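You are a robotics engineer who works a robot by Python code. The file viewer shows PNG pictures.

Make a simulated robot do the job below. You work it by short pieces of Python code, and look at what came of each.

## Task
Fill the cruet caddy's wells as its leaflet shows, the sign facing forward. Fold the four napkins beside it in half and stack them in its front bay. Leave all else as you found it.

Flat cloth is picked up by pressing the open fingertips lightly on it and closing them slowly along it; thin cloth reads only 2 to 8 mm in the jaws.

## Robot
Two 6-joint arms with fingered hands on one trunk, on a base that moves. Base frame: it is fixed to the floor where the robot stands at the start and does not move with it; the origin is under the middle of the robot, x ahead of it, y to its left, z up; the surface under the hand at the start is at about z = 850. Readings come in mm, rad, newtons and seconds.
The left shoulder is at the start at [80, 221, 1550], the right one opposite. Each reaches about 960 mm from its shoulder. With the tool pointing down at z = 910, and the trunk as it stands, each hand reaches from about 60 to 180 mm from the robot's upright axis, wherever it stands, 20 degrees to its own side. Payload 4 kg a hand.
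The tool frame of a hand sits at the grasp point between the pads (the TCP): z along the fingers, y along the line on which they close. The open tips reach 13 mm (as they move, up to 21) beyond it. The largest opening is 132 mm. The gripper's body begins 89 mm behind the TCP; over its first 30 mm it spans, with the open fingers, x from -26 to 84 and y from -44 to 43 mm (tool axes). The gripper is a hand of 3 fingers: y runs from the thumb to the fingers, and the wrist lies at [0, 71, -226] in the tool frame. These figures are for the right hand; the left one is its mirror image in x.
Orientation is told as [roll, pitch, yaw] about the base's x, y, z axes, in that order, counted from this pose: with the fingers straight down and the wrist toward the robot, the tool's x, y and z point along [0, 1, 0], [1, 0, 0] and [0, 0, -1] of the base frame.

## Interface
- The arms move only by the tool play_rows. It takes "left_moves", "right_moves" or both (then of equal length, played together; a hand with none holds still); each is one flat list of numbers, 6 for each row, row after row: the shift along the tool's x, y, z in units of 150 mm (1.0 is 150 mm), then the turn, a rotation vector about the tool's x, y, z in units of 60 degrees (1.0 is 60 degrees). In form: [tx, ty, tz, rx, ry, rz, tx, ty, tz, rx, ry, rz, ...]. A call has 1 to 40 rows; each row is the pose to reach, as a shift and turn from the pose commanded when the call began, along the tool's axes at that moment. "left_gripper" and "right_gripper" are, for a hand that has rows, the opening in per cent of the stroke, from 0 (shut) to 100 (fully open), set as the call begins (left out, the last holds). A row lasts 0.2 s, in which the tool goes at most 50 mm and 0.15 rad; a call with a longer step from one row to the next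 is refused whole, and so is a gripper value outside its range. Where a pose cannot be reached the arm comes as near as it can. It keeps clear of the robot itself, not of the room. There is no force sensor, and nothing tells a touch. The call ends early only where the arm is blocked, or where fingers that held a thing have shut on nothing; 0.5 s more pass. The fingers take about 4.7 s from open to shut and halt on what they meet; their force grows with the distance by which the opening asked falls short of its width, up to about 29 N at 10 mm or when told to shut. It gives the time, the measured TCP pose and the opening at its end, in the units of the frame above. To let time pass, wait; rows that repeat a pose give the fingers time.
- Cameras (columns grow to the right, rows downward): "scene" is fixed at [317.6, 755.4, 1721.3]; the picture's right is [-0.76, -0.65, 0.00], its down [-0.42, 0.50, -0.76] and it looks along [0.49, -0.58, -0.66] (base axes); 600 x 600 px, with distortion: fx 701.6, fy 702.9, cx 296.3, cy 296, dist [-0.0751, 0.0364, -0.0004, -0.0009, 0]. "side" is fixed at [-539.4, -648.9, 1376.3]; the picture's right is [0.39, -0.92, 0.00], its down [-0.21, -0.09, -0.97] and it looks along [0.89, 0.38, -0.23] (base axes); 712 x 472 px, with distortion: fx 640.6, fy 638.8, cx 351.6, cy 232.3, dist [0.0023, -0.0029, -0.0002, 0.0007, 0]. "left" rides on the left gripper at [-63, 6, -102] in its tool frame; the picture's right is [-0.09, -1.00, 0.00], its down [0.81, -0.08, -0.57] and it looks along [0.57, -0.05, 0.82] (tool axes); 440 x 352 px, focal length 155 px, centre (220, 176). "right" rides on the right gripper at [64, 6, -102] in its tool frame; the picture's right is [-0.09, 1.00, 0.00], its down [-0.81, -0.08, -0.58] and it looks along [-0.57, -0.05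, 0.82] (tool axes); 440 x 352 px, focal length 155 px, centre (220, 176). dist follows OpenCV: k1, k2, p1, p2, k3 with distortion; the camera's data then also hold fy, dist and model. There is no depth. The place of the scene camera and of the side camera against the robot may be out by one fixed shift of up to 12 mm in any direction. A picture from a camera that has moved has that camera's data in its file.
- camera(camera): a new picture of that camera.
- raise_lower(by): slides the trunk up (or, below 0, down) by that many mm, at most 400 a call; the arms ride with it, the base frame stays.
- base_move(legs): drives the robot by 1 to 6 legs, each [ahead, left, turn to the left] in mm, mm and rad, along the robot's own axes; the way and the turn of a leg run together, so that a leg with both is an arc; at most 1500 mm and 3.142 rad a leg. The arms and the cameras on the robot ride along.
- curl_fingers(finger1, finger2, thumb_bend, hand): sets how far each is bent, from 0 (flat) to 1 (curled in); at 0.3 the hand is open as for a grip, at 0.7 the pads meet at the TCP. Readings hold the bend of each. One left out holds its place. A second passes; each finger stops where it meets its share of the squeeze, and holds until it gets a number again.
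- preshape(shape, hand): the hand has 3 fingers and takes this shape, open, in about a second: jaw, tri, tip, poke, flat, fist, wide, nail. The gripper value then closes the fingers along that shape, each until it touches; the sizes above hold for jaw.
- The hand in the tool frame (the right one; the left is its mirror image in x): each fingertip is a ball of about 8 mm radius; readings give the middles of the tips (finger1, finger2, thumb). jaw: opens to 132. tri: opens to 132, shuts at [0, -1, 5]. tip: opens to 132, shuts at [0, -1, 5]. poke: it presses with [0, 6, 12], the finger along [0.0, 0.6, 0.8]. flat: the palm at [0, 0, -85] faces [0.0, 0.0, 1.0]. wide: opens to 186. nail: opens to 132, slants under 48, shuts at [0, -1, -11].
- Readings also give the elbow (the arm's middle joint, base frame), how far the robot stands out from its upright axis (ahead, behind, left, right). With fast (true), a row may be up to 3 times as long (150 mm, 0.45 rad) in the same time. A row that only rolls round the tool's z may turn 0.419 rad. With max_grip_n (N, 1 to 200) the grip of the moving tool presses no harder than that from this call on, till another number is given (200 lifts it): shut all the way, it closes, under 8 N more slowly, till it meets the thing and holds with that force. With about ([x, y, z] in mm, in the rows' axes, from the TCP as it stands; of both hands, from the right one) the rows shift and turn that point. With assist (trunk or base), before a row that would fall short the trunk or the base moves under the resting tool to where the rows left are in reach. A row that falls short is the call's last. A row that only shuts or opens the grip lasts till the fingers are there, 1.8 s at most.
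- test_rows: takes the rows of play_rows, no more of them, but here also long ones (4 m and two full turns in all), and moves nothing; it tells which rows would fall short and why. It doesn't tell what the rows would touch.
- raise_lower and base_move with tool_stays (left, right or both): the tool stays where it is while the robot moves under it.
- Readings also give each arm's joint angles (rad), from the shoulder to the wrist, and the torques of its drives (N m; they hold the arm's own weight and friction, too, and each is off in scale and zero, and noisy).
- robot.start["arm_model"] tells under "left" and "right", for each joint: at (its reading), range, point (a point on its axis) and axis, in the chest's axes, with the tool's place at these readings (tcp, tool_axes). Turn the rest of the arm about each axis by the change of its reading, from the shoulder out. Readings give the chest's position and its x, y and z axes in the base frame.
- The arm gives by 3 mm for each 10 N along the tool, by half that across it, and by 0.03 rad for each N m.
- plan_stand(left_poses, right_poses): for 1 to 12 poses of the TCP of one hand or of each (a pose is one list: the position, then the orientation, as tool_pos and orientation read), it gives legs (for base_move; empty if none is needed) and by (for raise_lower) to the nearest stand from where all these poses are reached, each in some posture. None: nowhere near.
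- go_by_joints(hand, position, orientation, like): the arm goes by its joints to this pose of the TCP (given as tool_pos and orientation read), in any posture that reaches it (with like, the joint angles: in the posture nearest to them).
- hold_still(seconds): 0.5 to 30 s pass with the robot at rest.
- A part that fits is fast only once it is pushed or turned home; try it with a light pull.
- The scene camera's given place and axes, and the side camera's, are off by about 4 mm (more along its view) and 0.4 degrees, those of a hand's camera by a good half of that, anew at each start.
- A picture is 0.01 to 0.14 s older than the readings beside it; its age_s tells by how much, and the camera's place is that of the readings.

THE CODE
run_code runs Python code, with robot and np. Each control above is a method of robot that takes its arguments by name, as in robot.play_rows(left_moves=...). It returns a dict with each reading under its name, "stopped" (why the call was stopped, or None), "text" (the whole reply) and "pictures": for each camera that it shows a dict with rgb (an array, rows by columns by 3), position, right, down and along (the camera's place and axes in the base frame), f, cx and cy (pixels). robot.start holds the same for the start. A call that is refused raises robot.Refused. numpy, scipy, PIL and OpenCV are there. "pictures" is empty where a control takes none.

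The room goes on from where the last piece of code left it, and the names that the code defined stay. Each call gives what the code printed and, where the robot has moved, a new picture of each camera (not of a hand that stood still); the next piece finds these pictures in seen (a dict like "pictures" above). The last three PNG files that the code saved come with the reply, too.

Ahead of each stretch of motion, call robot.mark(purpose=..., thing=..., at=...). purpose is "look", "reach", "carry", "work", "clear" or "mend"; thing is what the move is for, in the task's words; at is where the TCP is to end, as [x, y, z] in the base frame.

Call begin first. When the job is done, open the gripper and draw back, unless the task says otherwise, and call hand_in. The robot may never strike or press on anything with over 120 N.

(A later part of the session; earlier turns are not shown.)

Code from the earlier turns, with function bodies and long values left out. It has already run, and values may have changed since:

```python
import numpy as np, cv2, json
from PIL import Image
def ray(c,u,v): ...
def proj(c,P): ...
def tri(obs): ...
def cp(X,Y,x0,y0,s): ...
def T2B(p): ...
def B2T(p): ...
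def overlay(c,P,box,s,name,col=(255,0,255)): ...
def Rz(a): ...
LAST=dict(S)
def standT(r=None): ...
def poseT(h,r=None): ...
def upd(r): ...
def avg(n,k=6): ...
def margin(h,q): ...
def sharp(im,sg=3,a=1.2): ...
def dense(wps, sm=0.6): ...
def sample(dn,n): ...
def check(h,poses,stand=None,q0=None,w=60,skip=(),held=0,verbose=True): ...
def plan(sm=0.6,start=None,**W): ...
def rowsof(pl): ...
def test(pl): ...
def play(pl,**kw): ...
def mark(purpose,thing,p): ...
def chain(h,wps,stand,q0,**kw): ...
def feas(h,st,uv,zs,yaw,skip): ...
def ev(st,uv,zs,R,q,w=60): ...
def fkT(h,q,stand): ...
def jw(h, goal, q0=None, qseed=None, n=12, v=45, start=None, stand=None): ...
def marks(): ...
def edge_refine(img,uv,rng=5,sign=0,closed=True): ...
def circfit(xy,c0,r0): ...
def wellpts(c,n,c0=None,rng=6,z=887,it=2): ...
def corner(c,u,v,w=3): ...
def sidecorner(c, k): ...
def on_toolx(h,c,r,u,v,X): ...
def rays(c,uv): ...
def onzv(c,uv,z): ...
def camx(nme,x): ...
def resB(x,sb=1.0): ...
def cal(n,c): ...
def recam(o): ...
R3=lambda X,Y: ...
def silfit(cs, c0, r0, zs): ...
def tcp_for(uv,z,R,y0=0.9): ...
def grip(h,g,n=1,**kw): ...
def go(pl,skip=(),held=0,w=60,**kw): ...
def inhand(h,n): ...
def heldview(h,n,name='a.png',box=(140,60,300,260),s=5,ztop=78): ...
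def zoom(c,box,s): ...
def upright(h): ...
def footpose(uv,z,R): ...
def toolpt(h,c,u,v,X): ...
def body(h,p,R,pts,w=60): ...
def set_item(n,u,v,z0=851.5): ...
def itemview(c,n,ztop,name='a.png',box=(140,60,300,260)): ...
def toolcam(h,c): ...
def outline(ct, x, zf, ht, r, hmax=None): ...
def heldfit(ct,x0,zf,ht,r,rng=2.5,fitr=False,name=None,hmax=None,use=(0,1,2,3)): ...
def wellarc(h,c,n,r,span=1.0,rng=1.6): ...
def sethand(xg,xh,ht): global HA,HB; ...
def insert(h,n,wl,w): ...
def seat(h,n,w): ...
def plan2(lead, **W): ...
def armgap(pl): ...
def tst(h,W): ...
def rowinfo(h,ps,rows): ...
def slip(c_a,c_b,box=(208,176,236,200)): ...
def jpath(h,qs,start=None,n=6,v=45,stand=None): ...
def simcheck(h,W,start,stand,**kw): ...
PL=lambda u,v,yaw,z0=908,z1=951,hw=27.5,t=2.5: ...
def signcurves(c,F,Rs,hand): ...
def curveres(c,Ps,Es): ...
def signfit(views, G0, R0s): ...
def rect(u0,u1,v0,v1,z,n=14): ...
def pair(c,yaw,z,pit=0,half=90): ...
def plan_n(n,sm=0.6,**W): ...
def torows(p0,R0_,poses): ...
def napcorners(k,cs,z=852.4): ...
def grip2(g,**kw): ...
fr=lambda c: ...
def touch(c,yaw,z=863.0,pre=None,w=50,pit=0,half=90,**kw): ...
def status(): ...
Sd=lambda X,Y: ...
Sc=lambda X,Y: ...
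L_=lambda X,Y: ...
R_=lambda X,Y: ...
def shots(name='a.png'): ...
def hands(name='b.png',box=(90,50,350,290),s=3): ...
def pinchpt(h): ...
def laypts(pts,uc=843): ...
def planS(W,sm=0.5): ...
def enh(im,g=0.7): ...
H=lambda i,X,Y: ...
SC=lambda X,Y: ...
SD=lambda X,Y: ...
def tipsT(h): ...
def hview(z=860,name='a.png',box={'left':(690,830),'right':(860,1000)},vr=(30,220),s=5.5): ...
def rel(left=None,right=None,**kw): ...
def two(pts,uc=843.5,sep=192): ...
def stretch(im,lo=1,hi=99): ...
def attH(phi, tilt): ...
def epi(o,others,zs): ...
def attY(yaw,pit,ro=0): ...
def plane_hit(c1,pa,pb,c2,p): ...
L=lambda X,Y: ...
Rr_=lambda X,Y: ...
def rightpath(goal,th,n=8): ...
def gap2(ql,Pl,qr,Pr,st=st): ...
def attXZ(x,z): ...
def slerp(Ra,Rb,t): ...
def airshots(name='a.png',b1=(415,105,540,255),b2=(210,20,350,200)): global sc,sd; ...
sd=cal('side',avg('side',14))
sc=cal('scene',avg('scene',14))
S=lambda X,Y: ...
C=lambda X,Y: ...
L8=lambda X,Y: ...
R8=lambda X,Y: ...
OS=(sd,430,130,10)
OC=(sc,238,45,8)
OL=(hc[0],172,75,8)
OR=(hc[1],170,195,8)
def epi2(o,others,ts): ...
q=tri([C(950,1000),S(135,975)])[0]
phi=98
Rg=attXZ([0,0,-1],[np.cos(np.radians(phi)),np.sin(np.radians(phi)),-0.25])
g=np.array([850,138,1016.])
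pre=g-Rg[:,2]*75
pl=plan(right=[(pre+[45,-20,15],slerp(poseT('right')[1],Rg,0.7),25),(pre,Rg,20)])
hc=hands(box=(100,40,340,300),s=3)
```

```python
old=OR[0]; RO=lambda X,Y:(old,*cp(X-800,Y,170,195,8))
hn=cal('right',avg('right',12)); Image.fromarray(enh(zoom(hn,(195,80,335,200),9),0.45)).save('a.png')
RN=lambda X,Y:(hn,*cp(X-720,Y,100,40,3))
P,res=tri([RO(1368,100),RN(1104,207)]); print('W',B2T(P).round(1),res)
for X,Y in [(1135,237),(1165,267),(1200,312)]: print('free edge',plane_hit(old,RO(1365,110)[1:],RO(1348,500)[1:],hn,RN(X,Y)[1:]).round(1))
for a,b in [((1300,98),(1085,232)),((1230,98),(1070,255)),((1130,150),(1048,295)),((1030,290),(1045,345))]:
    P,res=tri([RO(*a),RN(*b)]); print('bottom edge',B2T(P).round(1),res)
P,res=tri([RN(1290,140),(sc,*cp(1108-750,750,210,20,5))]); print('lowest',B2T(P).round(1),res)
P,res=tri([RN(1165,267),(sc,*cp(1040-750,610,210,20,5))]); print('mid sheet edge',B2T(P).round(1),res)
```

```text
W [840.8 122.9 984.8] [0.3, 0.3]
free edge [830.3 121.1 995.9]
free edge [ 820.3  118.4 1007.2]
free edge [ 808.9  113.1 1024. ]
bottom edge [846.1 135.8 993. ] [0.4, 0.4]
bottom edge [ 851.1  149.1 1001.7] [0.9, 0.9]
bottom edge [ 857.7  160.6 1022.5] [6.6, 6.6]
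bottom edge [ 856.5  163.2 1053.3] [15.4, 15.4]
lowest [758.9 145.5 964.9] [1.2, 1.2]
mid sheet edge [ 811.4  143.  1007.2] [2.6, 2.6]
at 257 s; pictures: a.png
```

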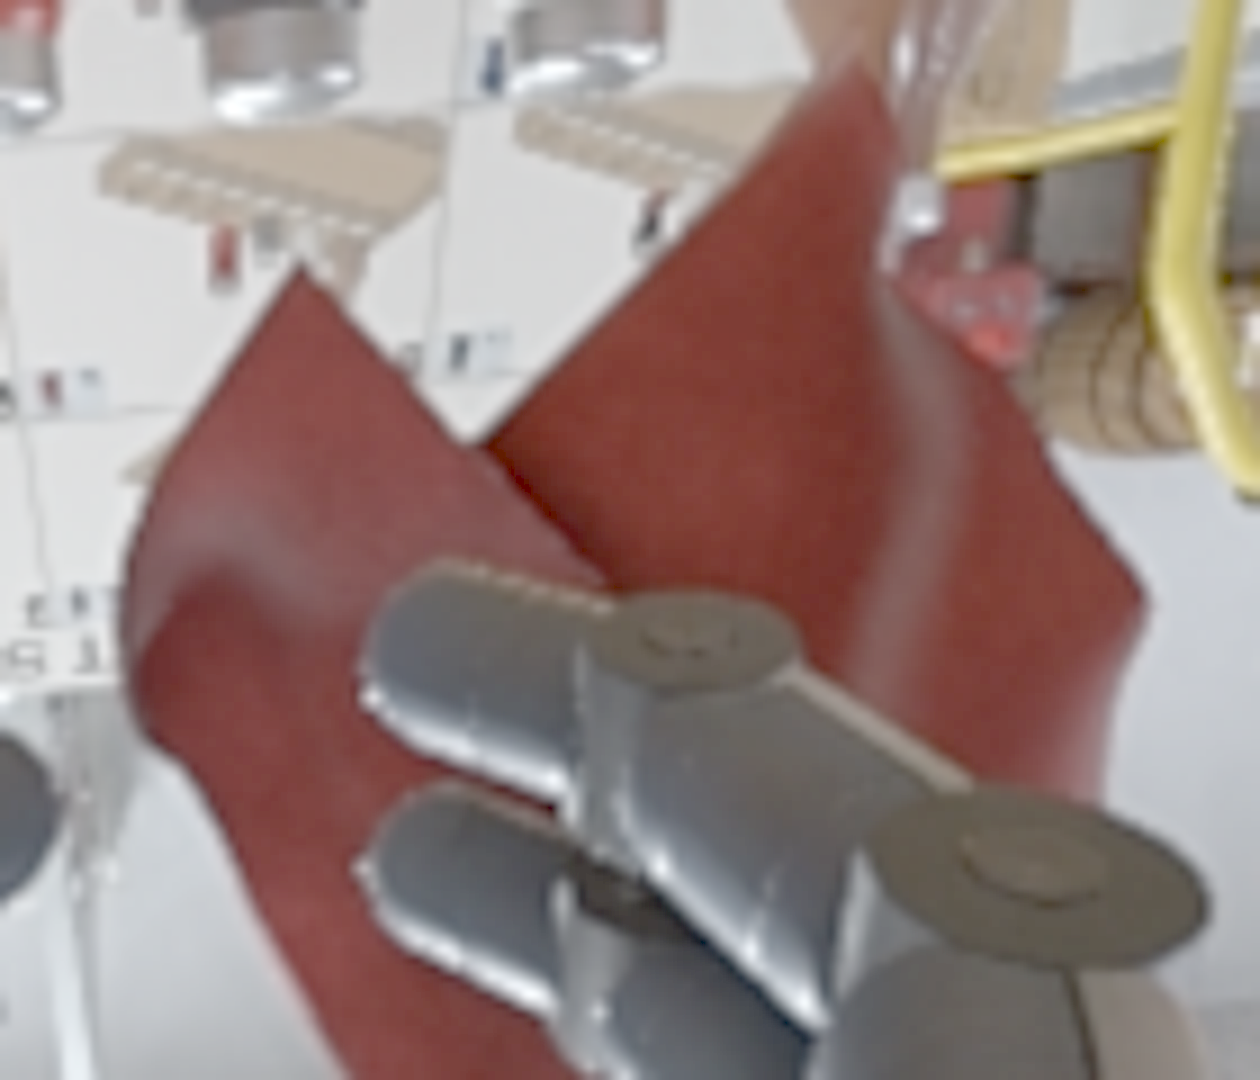

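```python
Wc=np.array([840.8,122.9,984.8]); e1=np.array([-0.67,-0.15,0.73]); e2=np.array([0.31,0.80,0.52])
for phi,tz in ((78,0.0),(84,0.0),(84,0.1),(90,0)):
    Rg=attXZ([0.58,-0.08,-0.81],[np.cos(np.radians(phi)),np.sin(np.radians(phi)),tz]); g=Wc+22*e1+22*e2-Rg[:,2]*5; pre=g-e2*45
    pl=plan(sm=0.4,right=[(pre,Rg,15),(g,Rg,10)]); print(phi,tz,len(pl['right']),armgap(pl),pre.round(),g.round(),(pre+Rg@[64,6,-102]).round(),(pre+Rg@[0,71,-226]).round()); check('right',pl['right'],w=28)
```

```text
78 0.0 17 54 [818.  96. 989.] [ 832.  132. 1012.] [829. -10. 933.] [ 715. -113.  947.]
right {'err': 21.13, 'margin': 0.0, 'leaf': 232.01, 'items': 107.79, 'jump': 0.4} pepper q [-1.08  0.4   0.    0.33 -1.62 -2.01  0.26] elbow [ 905. -174. 1250.]
84 0.0 16 100 [818.  96. 989.] [ 832.  132. 1012.] [840.  -9. 934.] [ 738. -123.  947.]
right {'err': 9.97, 'margin': 0.0, 'leaf': 232.98, 'items': 108.83, 'jump': 0.28} pepper q [-1.08  0.24  0.    0.61 -1.75 -1.96  0.14] elbow [ 955. -199. 1225.]
84 0.1 17 52 [818.  96. 988.] [ 832.  132. 1012.] [841.  -3. 923.] [ 738. -117.  924.]
right {'err': 23.87, 'margin': 0.0, 'leaf': 231.05, 'items': 106.77, 'jump': 0.4} pepper q [-1.06  0.58  0.    0.03 -1.62 -2.01  0.61] elbow [ 859. -143. 1288.]
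90 0 16 101 [819.  96. 989.] [ 833.  132. 1012.] [851.  -6. 933.] [ 761. -130.  948.]
right {'err': 0.04, 'margin': 0.04, 'leaf': 233.99, 'items': 109.89, 'jump': 0.15} pepper q [-1.06  0.14  0.    0.75 -1.83 -1.86  0.12] elbow [ 987. -216. 1214.]
at 257 s; pictures: none, as the robot has not moved
```

```python
pl_,Rl=poseT('left'); pinL=pl_+Rl@[0,0,6]; Q=Rz(np.radians(35)); sh=np.array([25,-30,10.])
f=lambda P:pinL+sh+Q@(np.array(P)-pinL)
W2=f(Wc); f1=Q@e1; f2=Q@e2
Rg=attXZ(-f1,[np.cos(np.radians(110)),np.sin(np.radians(110)),-0.05]); g=W2+22*f1+22*f2-Rg[:,2]*5; pre=g-f2*np.array([70,70,50])
print(W2.round(),g.round(),pre.round(),(pre+Rg@[64,6,-102]).round(),(pre+Rg@[0,71,-226]).round())
A=plan(left=[(pl_+sh*t,Rz(np.radians(35*t))@Rl,8) for t in (0.5,1)])['left']; B=plan(right=[(pre,Rg,15)])['right']; print(len(A),len(B))
n=max(len(A),len(B),10)
pl={'left':[(pl_+sh*t,Rz(np.radians(35*t))@Rl) for t in (1-np.cos(np.linspace(0,np.pi,n+1)[1:]))/2],'right':B+[B[-1]]*(n-len(B))}; print(armgap(pl))
check('right',B+plan(start={'right':(pre,Rg)},right=[(g,Rg,10)])['right'],w=28)
mark('mend','red napkin',g)
r=go(pl,w=28)
airshots(); hn=cal('right',avg('right',10))
im=overlay(hn,np.array([T2B(W2+f1*a+f2*b) for a,b in [(0,0),(15,0),(30,0),(45,0),(0,15),(0,30),(22,22)]]),(150,60,330,220),7,None,(0,255,0)); Image.fromarray(enh(im,0.5)).save('b.png')
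```

```text
[848. 125. 995.] [ 835.  128. 1023.] [850.  69. 997.] [920. -16. 949.] [ 877. -163.  962.]
19 14
103
right {'err': 0.02, 'margin': 0.31, 'leaf': 246.28, 'items': 121.87, 'jump': 0.06} pepper q [-0.93 -0.14  0.    1.14 -2.14 -1.43  0.09] elbow [1076. -269. 1203.]
left {'err': 0.04, 'margin': 0.01, 'leaf': 339.29, 'items': 249.31, 'jump': 0.04} vinegar q [-0.72  0.14  0.    2.23 -0.87 -2.   -2.28] elbow [ 683. -189. 1214.]
right {'err': 0.02, 'margin': 0.31, 'leaf': 285.01, 'items': 171.26, 'jump': 0.06} pepper q [-1.11 -0.19  0.    1.09 -2.03 -1.61  0.11] elbow [1094. -276. 1204.]
left 19 rows; at [ 806.1   80.9 1214.6] err [ 0.4  0.2 -0.5] rot [-0.31  0.12 -0.2 ] w 0.0
right 19 rows; at [849.3  69.4 996.8] err [-0.3 -0.1  0.3] rot [ 0.03 -0.1   0.05] w 27.5
at 261 s; pictures: scene, right, left, side, a.png, b.png
```

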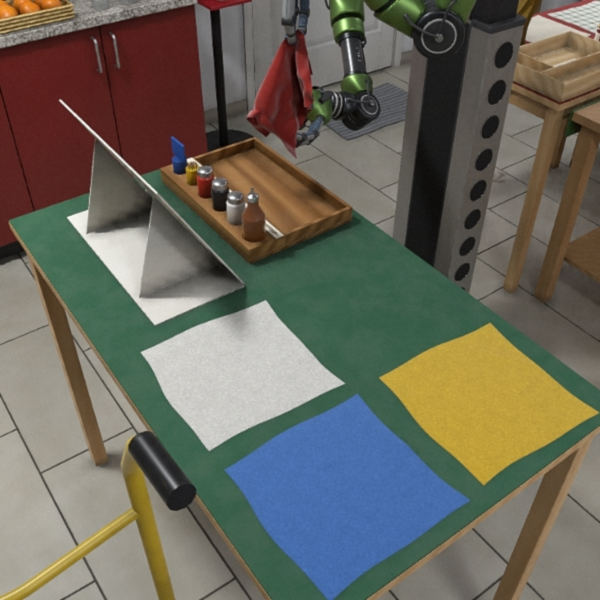

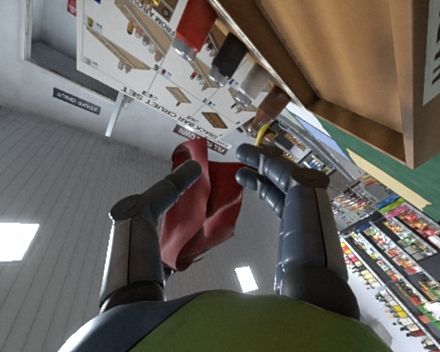

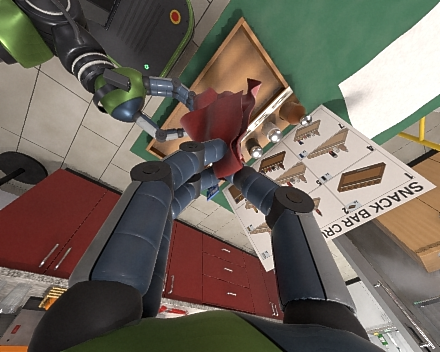

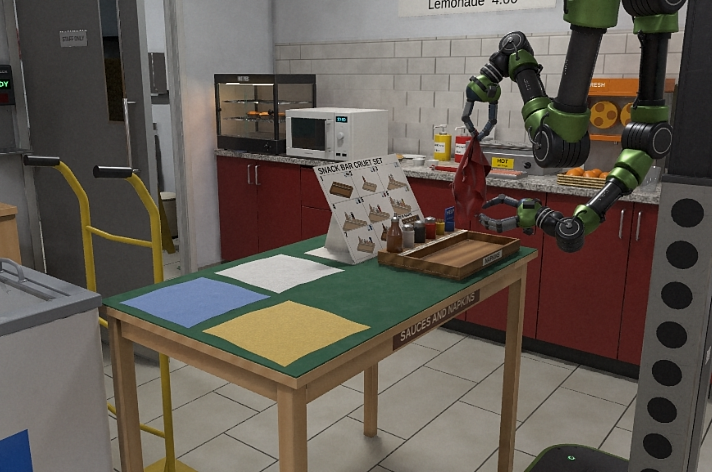

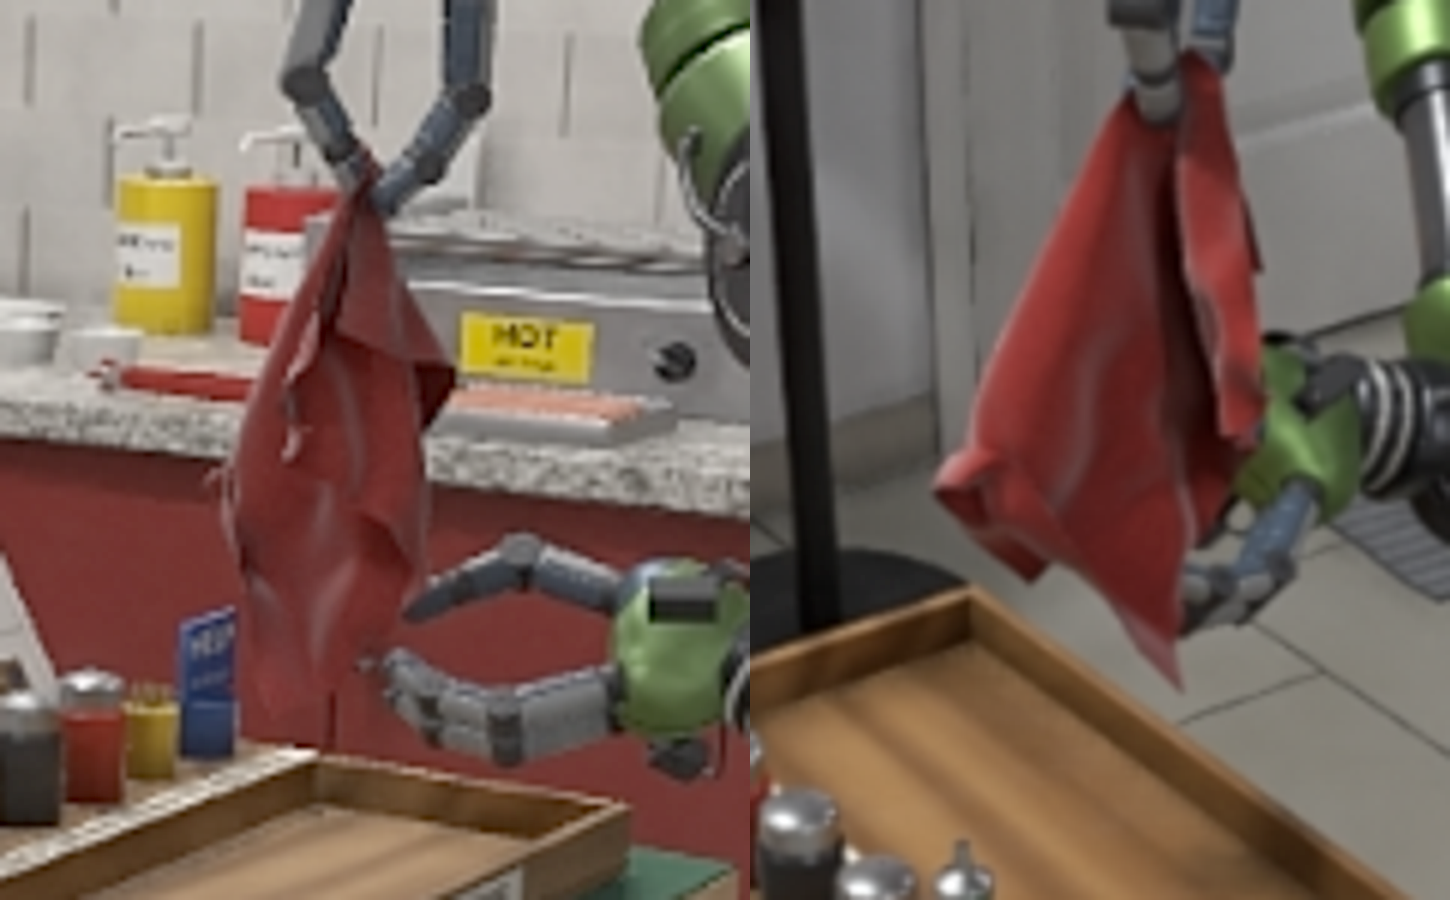

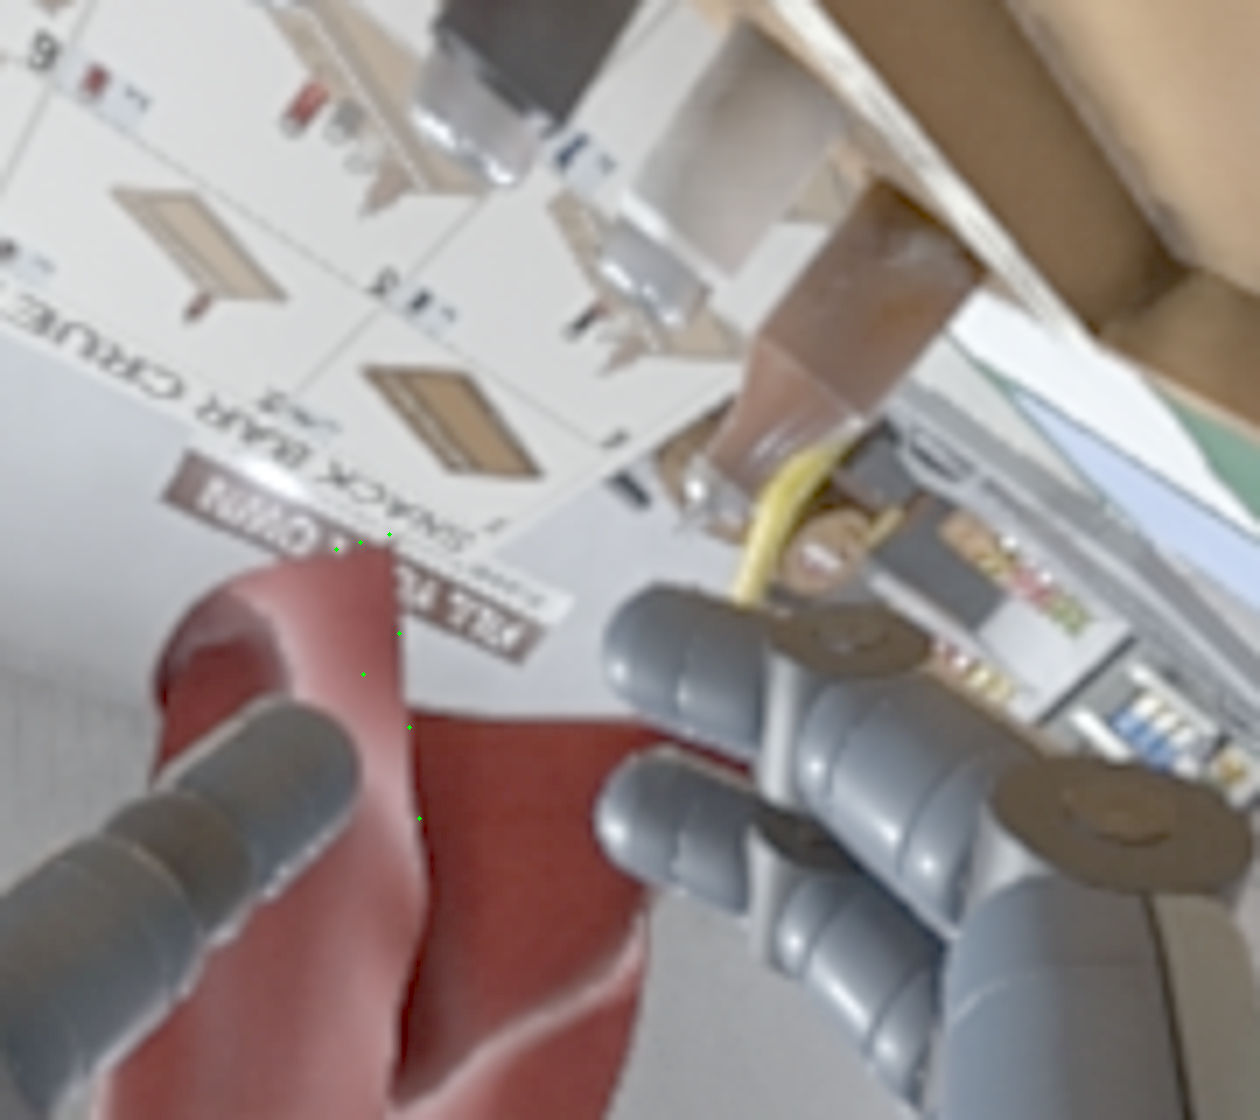

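```python
P,res=tri([(hn,*cp(388,547,150,60,7)),(sc,*cp(1033-750,583,210,20,5))]); W3=B2T(P); print(W3.round(1),res,W2.round(1))
if np.linalg.norm(W3-W2)<8:
    g=W3+22*f1+24*f2-Rg[:,2]*5
    pl=plan(sm=0.4,right=[(g-f2*35,Rg,15),(g,Rg,10)])
    mark('mend','red napkin',g)
    r=go(pl,w=28)
    airshots(); hn=cal('right',avg('right',10))
    im=overlay(hn,np.array([T2B(W3+f1*a+f2*b) for a,b in [(0,0),(15,0),(30,0),(45,0),(0,15),(0,30),(22,22)]]),(150,80,330,240),6,None,(0,255,0)); Image.fromarray(enh(im,0.5)).save('b.png')
```

```text
[849.2 120.7 994.5] [0.7, 0.7] [848.3 125.3 994.8]
right {'err': 0.03, 'margin': 0.41, 'leaf': 249.2, 'items': 124.88, 'jump': 0.04} pepper q [-0.94 -0.14  0.    1.15 -2.13 -1.44  0.08] elbow [1078. -270. 1203.]
right 7 rows; at [ 836.1  124.3 1023.3] err [ 0.3 -0.5  0. ] rot [ 0.03 -0.1   0.05] w 27.5
at 264 s; pictures: scene, right, side, a.png, b.png
```

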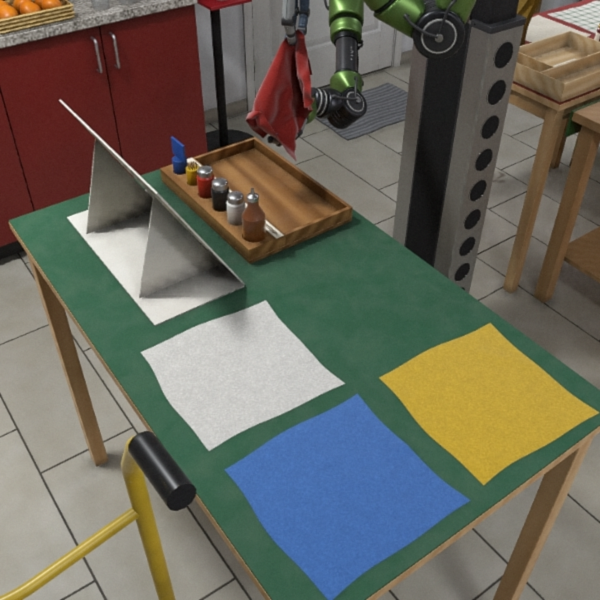

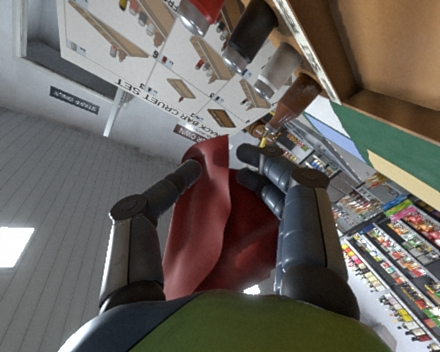

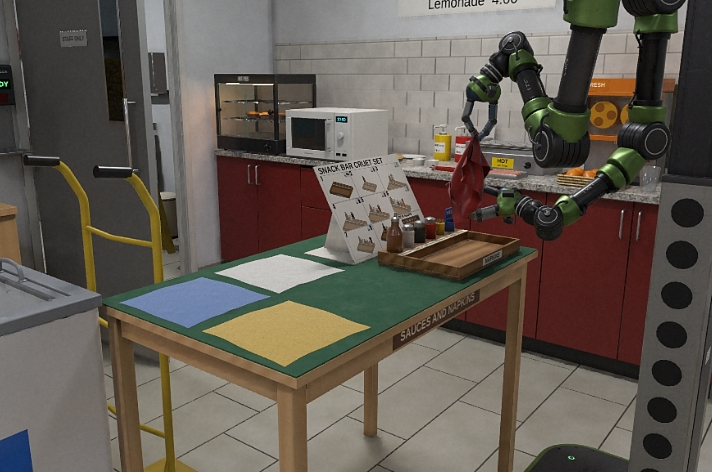

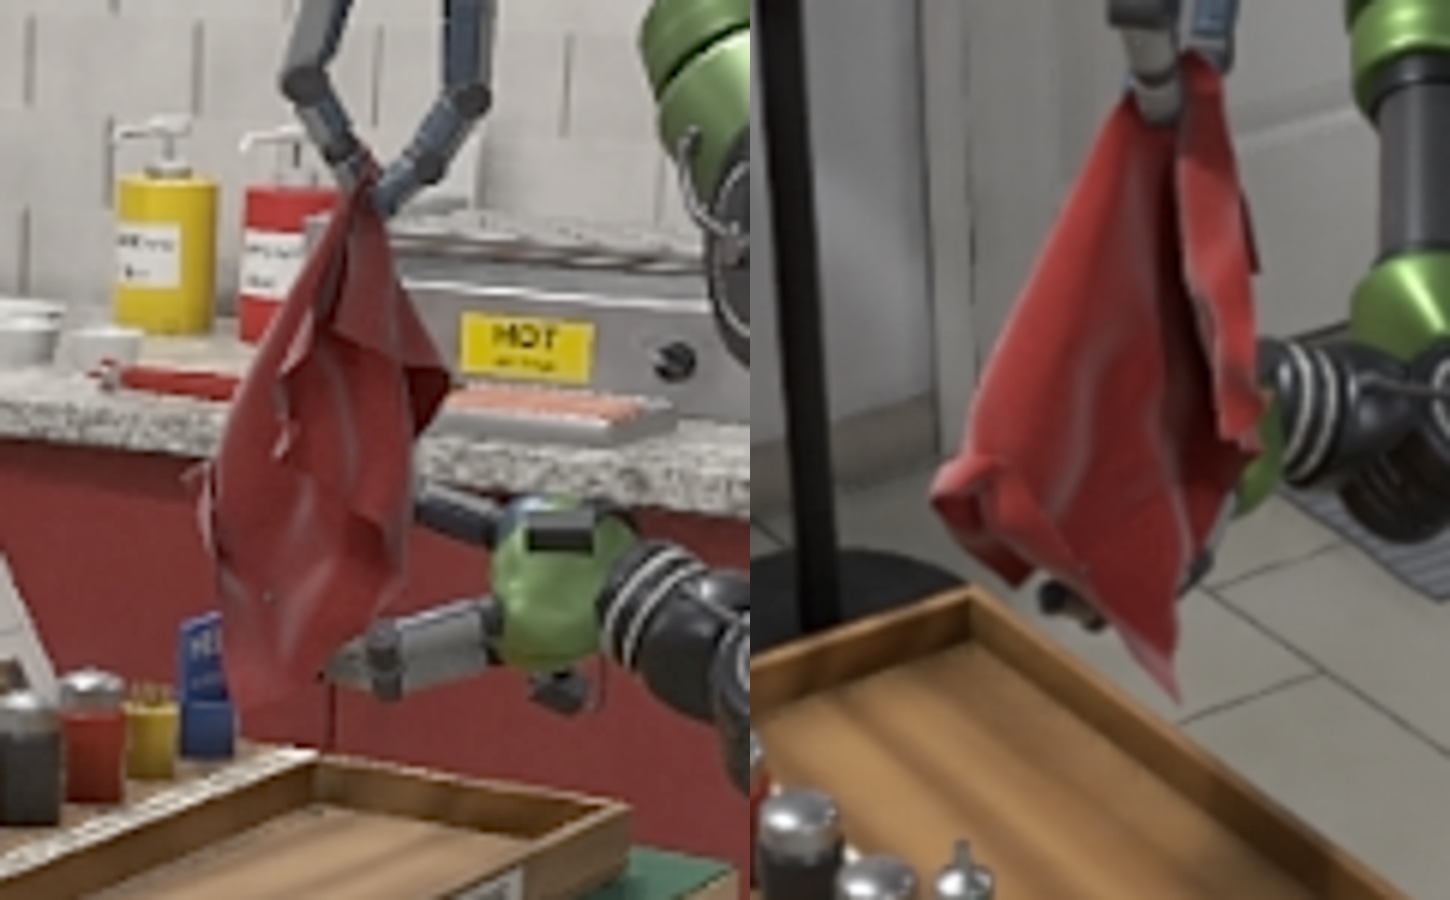

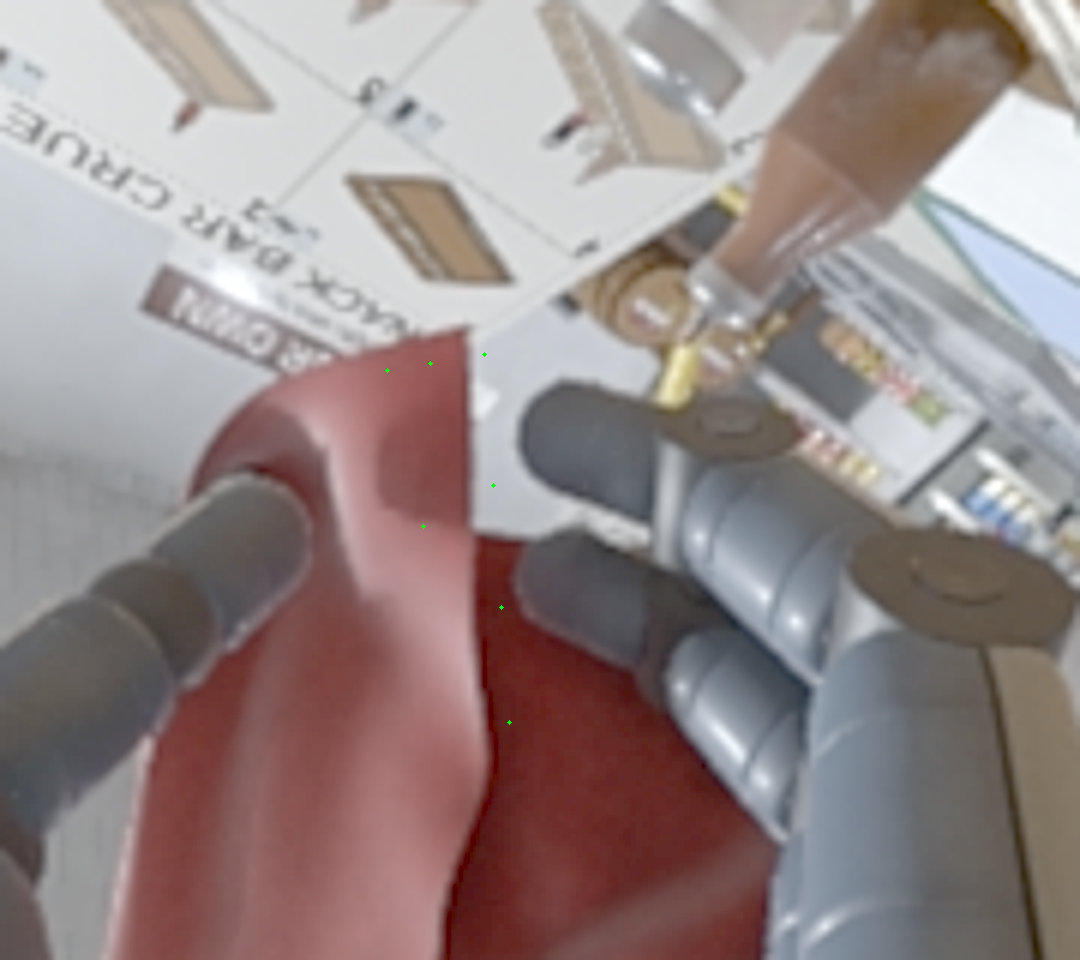

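```python
import inspect
print(standT(), poseT('left')[0], poseT('right')[0])
print(f1,f2,Rg)
```

```text
(np.float64(843.3725400122784), np.float64(-341.6508872419881), np.float64(89.32287960311169), 1579.1) [ 806.     81.53 1214.7 ] [ 836.11  124.35 1023.3 ]
[-0.46 -0.51  0.73] [-0.2   0.83  0.52] [[ 0.62 -0.7  -0.34]
 [ 0.19 -0.29  0.94]
 [-0.76 -0.65 -0.05]]
at 264 s; pictures: none, as the robot has not moved
```

```python
airshots('a.png'); hc=hands('b.png')
sdF=avg('side',3); scF=avg('scene',3)
Image.fromarray(np.hstack([cv2.resize(sdF['rgb'],(905,600)),scF['rgb']])).save('c.png')
print(tipsT('right').round(1), tipsT('left').round(1))
print(LAST['left_joint angles'],LAST['right_joint angles'])
```

```text
[[ 825.6  126.3  999.7]
 [ 811.6  120.2 1018.2]
 [ 850.6  134.7 1037.9]] [[ 798.3   71.6 1208.1]
 [ 818.3   85.3 1208.6]
 [ 802.6   86.2 1210.1]]
[-0.714, 0.147, 0.0, 2.229, -0.869, -2.002, -2.293] [-0.932, -0.143, 0.0, 1.154, -2.138, -1.436, 0.077]
at 264 s; pictures: a.png, b.png, c.png
```

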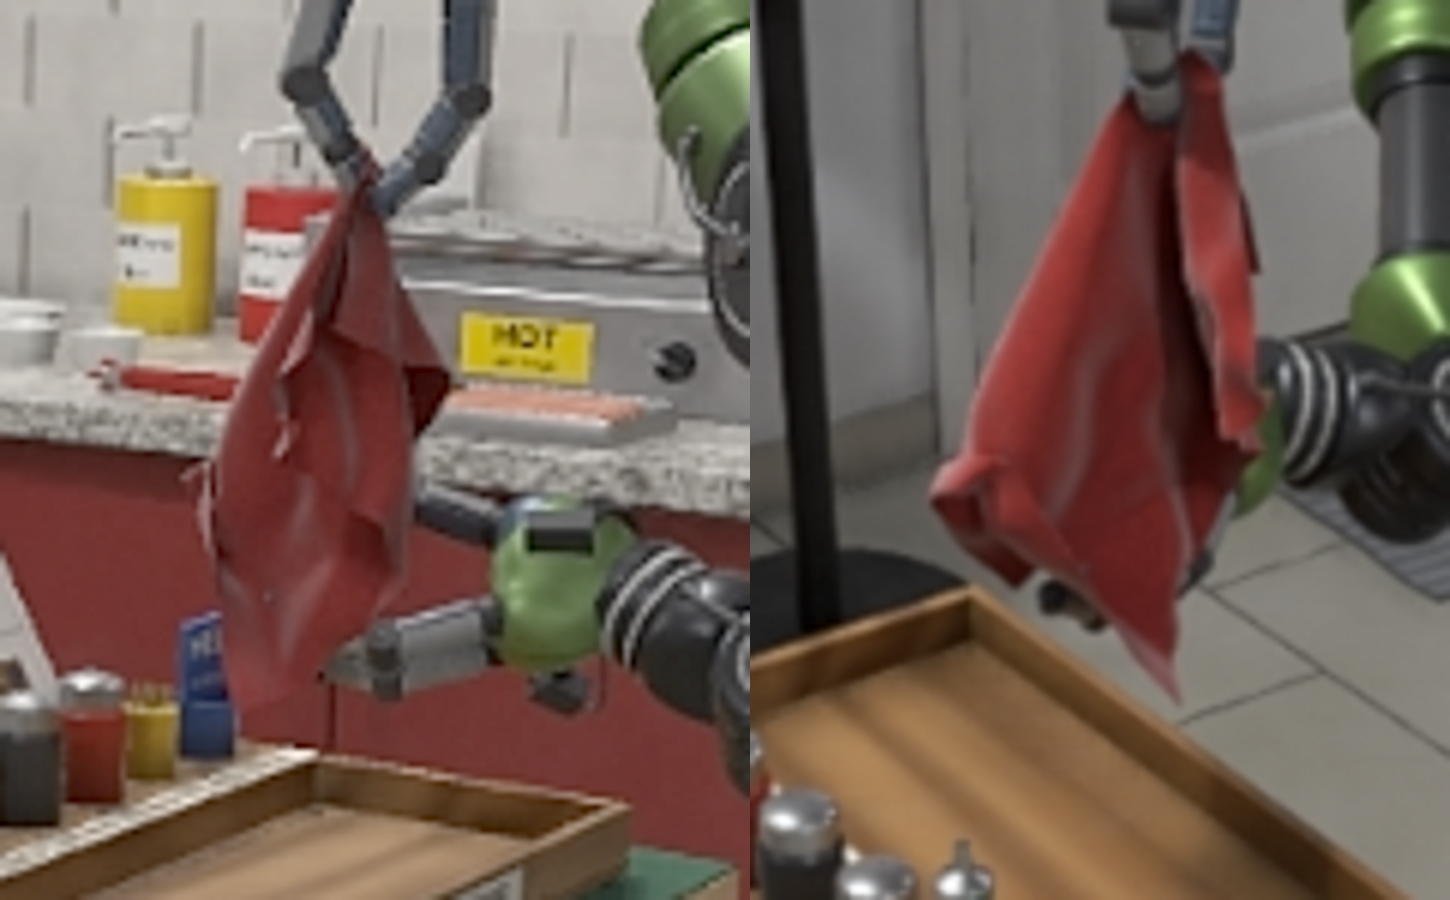

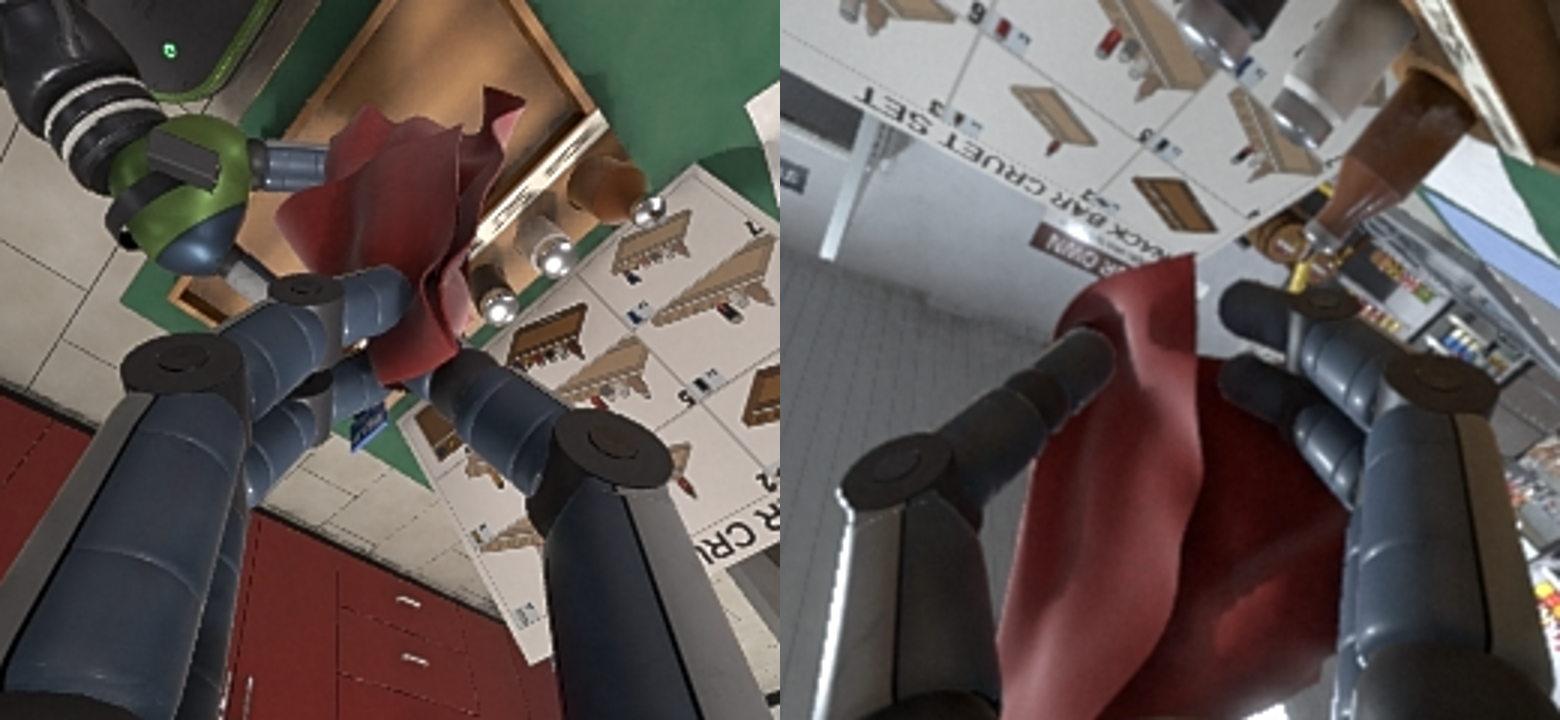

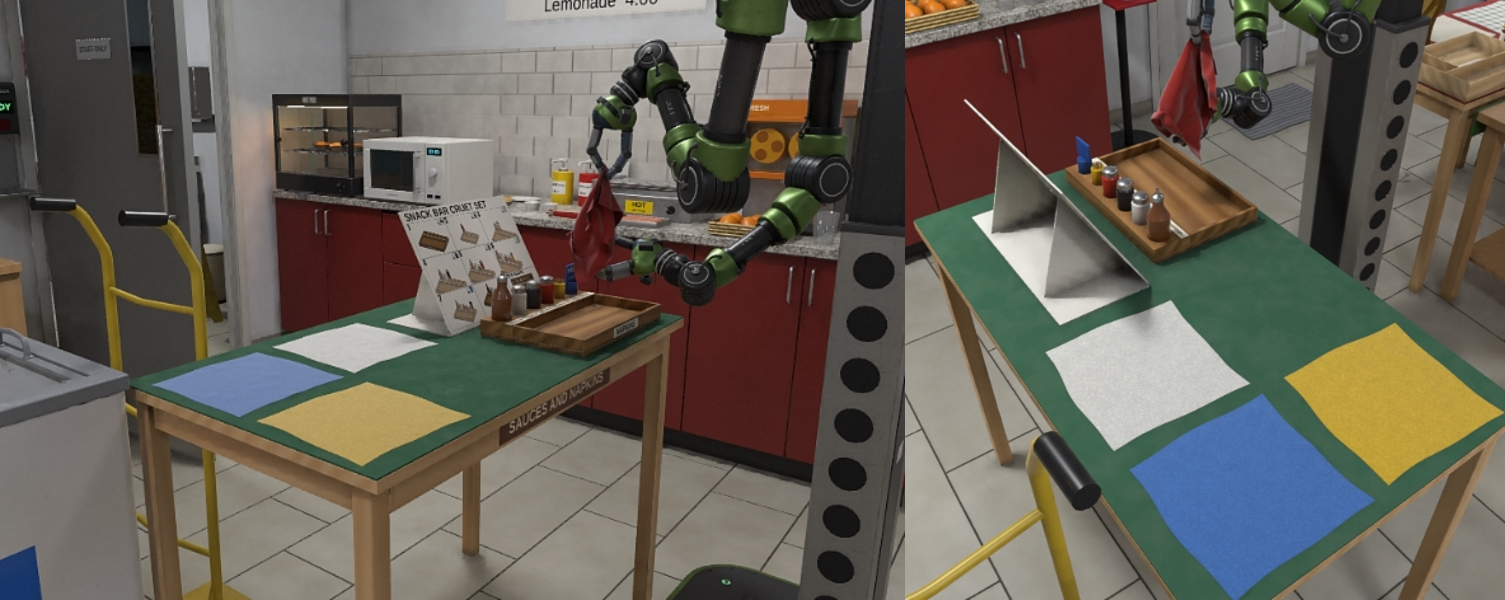

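```python
pR,RR=poseT('right')
d=np.array(f2)*4
mark('mend','red napkin',pR+d)
r=rel(right=[d,d],right_gripper=0,max_grip_n=20)
r=upd(robot.hold_still(seconds=0.6))
print(r['right_width'],r['right_fingertips'],r['right_bend'])
airshots('a.png'); hc=hands('b.png')
```

```text
right [ 835.4  128.1 1025.4] w 5.1 tips [[12.5, 11.2, 6.8], [-12.5, 11.1, 6.3], [-0.2, -13.1, 4.9]] tq [ 0.2  5.4 -1.   6.5 -0.6 -0.6  0.2]
0.0 [[12.1, 2.9, 5.5], [-11.6, 3.2, 5.4], [0.1, -7.3, 5.0]] [0.71, 0.71, 0.7]
at 267 s; pictures: scene, right, side, a.png, b.png
```

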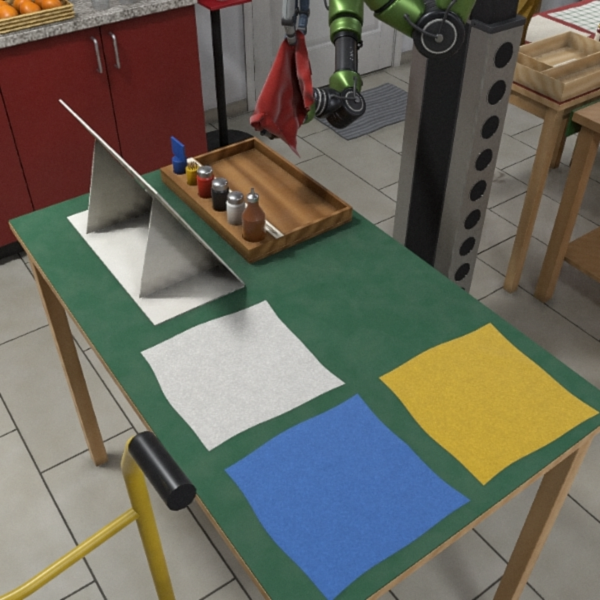

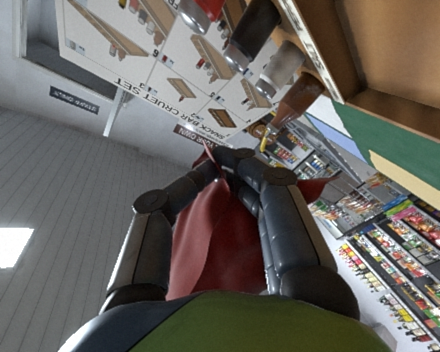

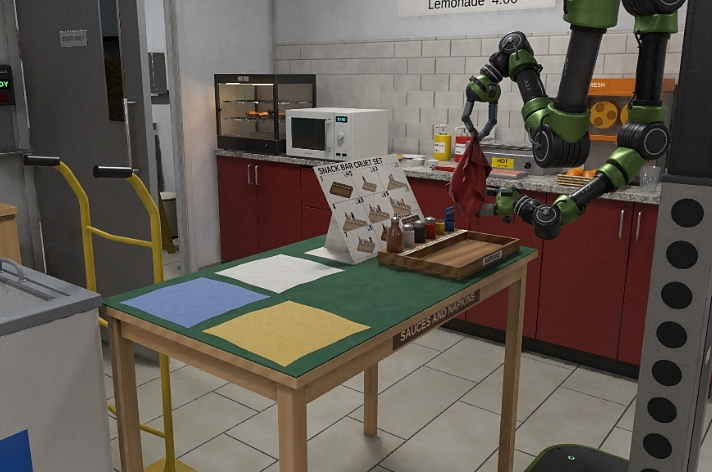

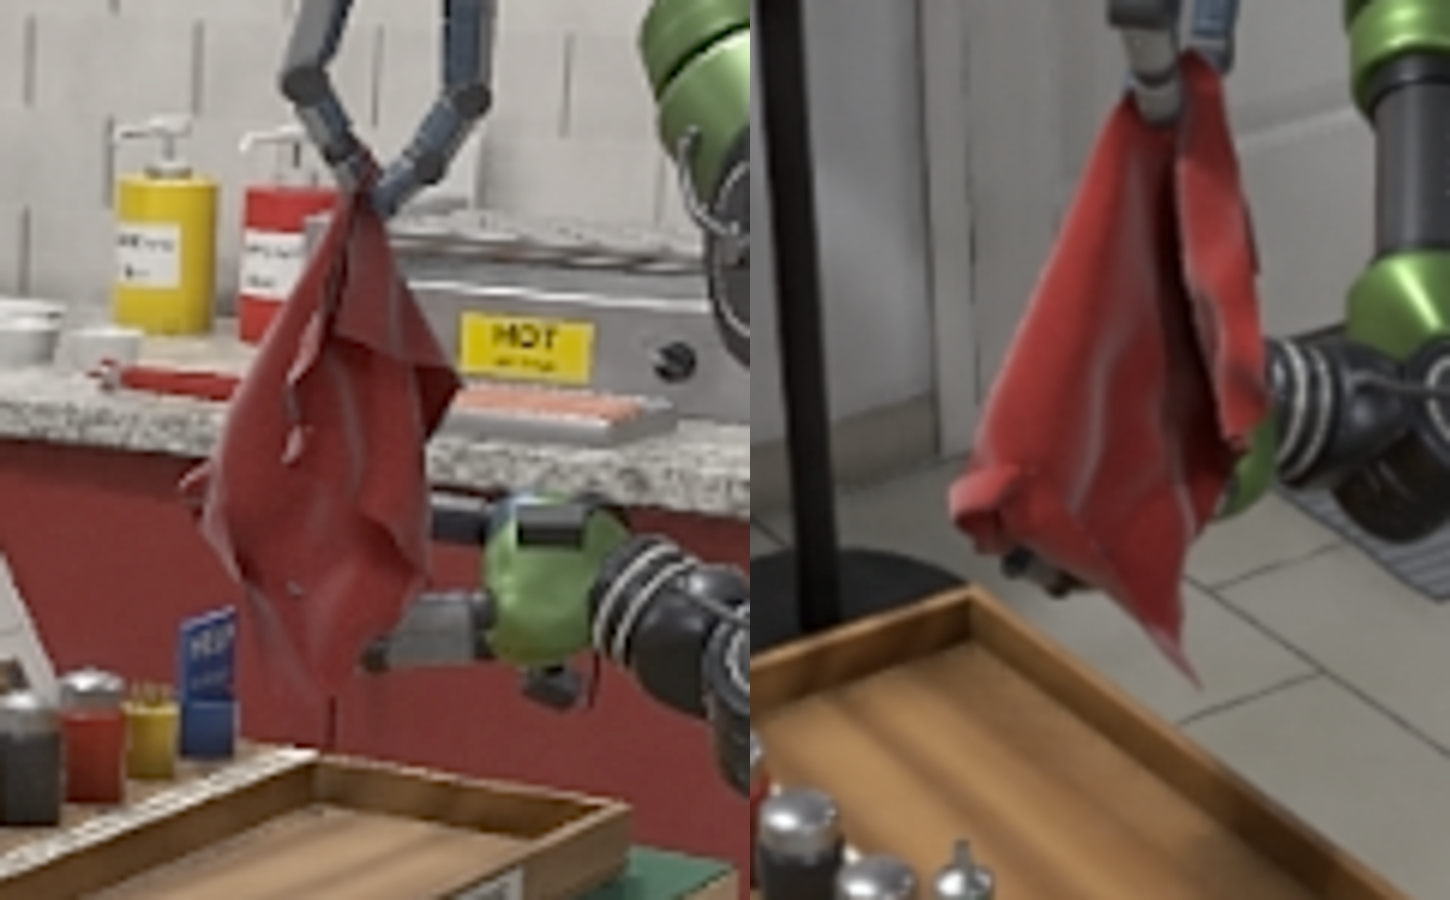

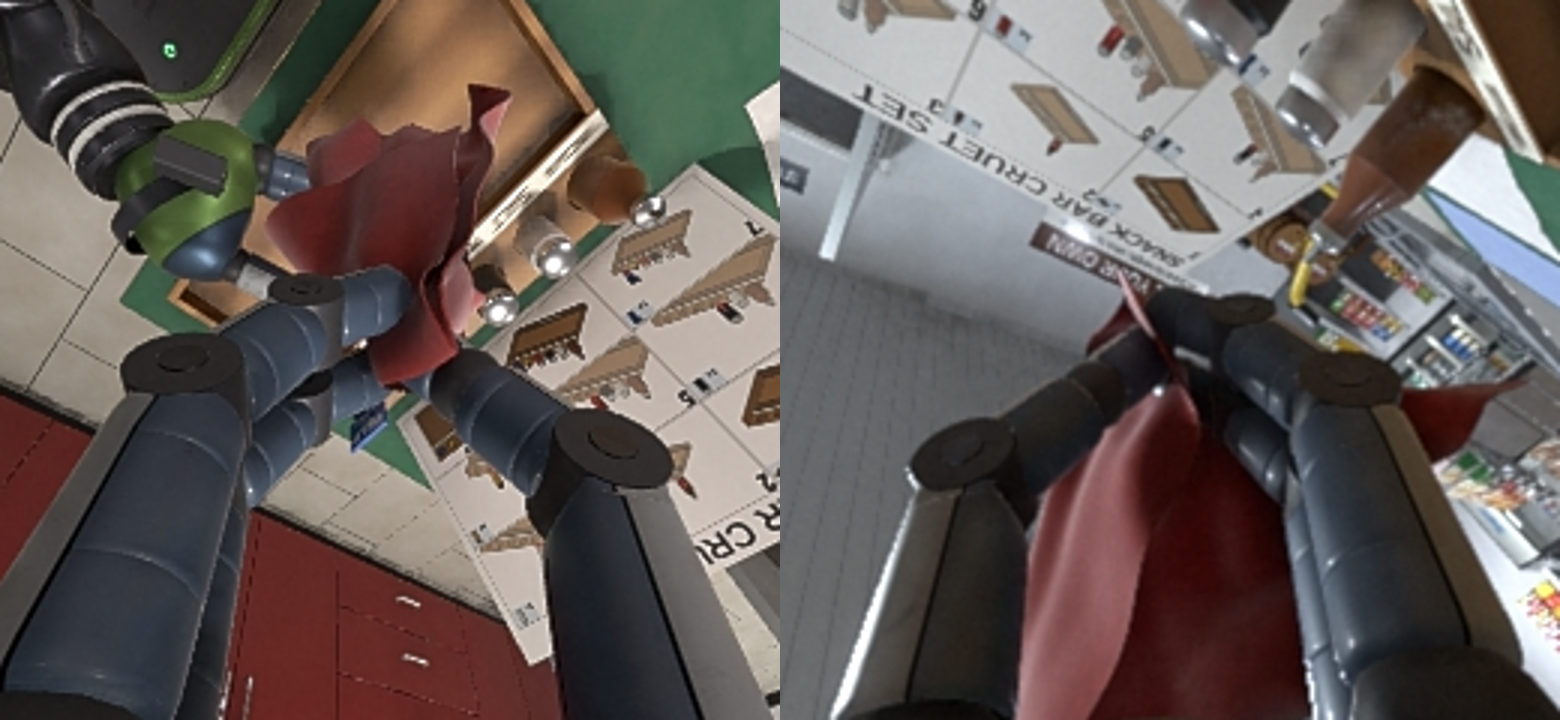

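```python
c=cal('right',avg('right',10))
im=enh(zoom(c,(170,115,280,225),10),0.6)
Image.fromarray(im).save('a.png')
print(tipsT('right').round(1))
pR,RR=poseT('right')
# edge pixels on tool plane y=-2
def toolpt(c,px,py,yy=-2,h='right'):
    p,R=poseT(h)
    o,d=ray(c,px,py) if False else (None,None)
```

```text
[[ 839.1  134.7 1014. ]
 [ 824.1  130.1 1031.8]
 [ 838.9  134.9 1029.7]]
at 267 s; pictures: a.png
```

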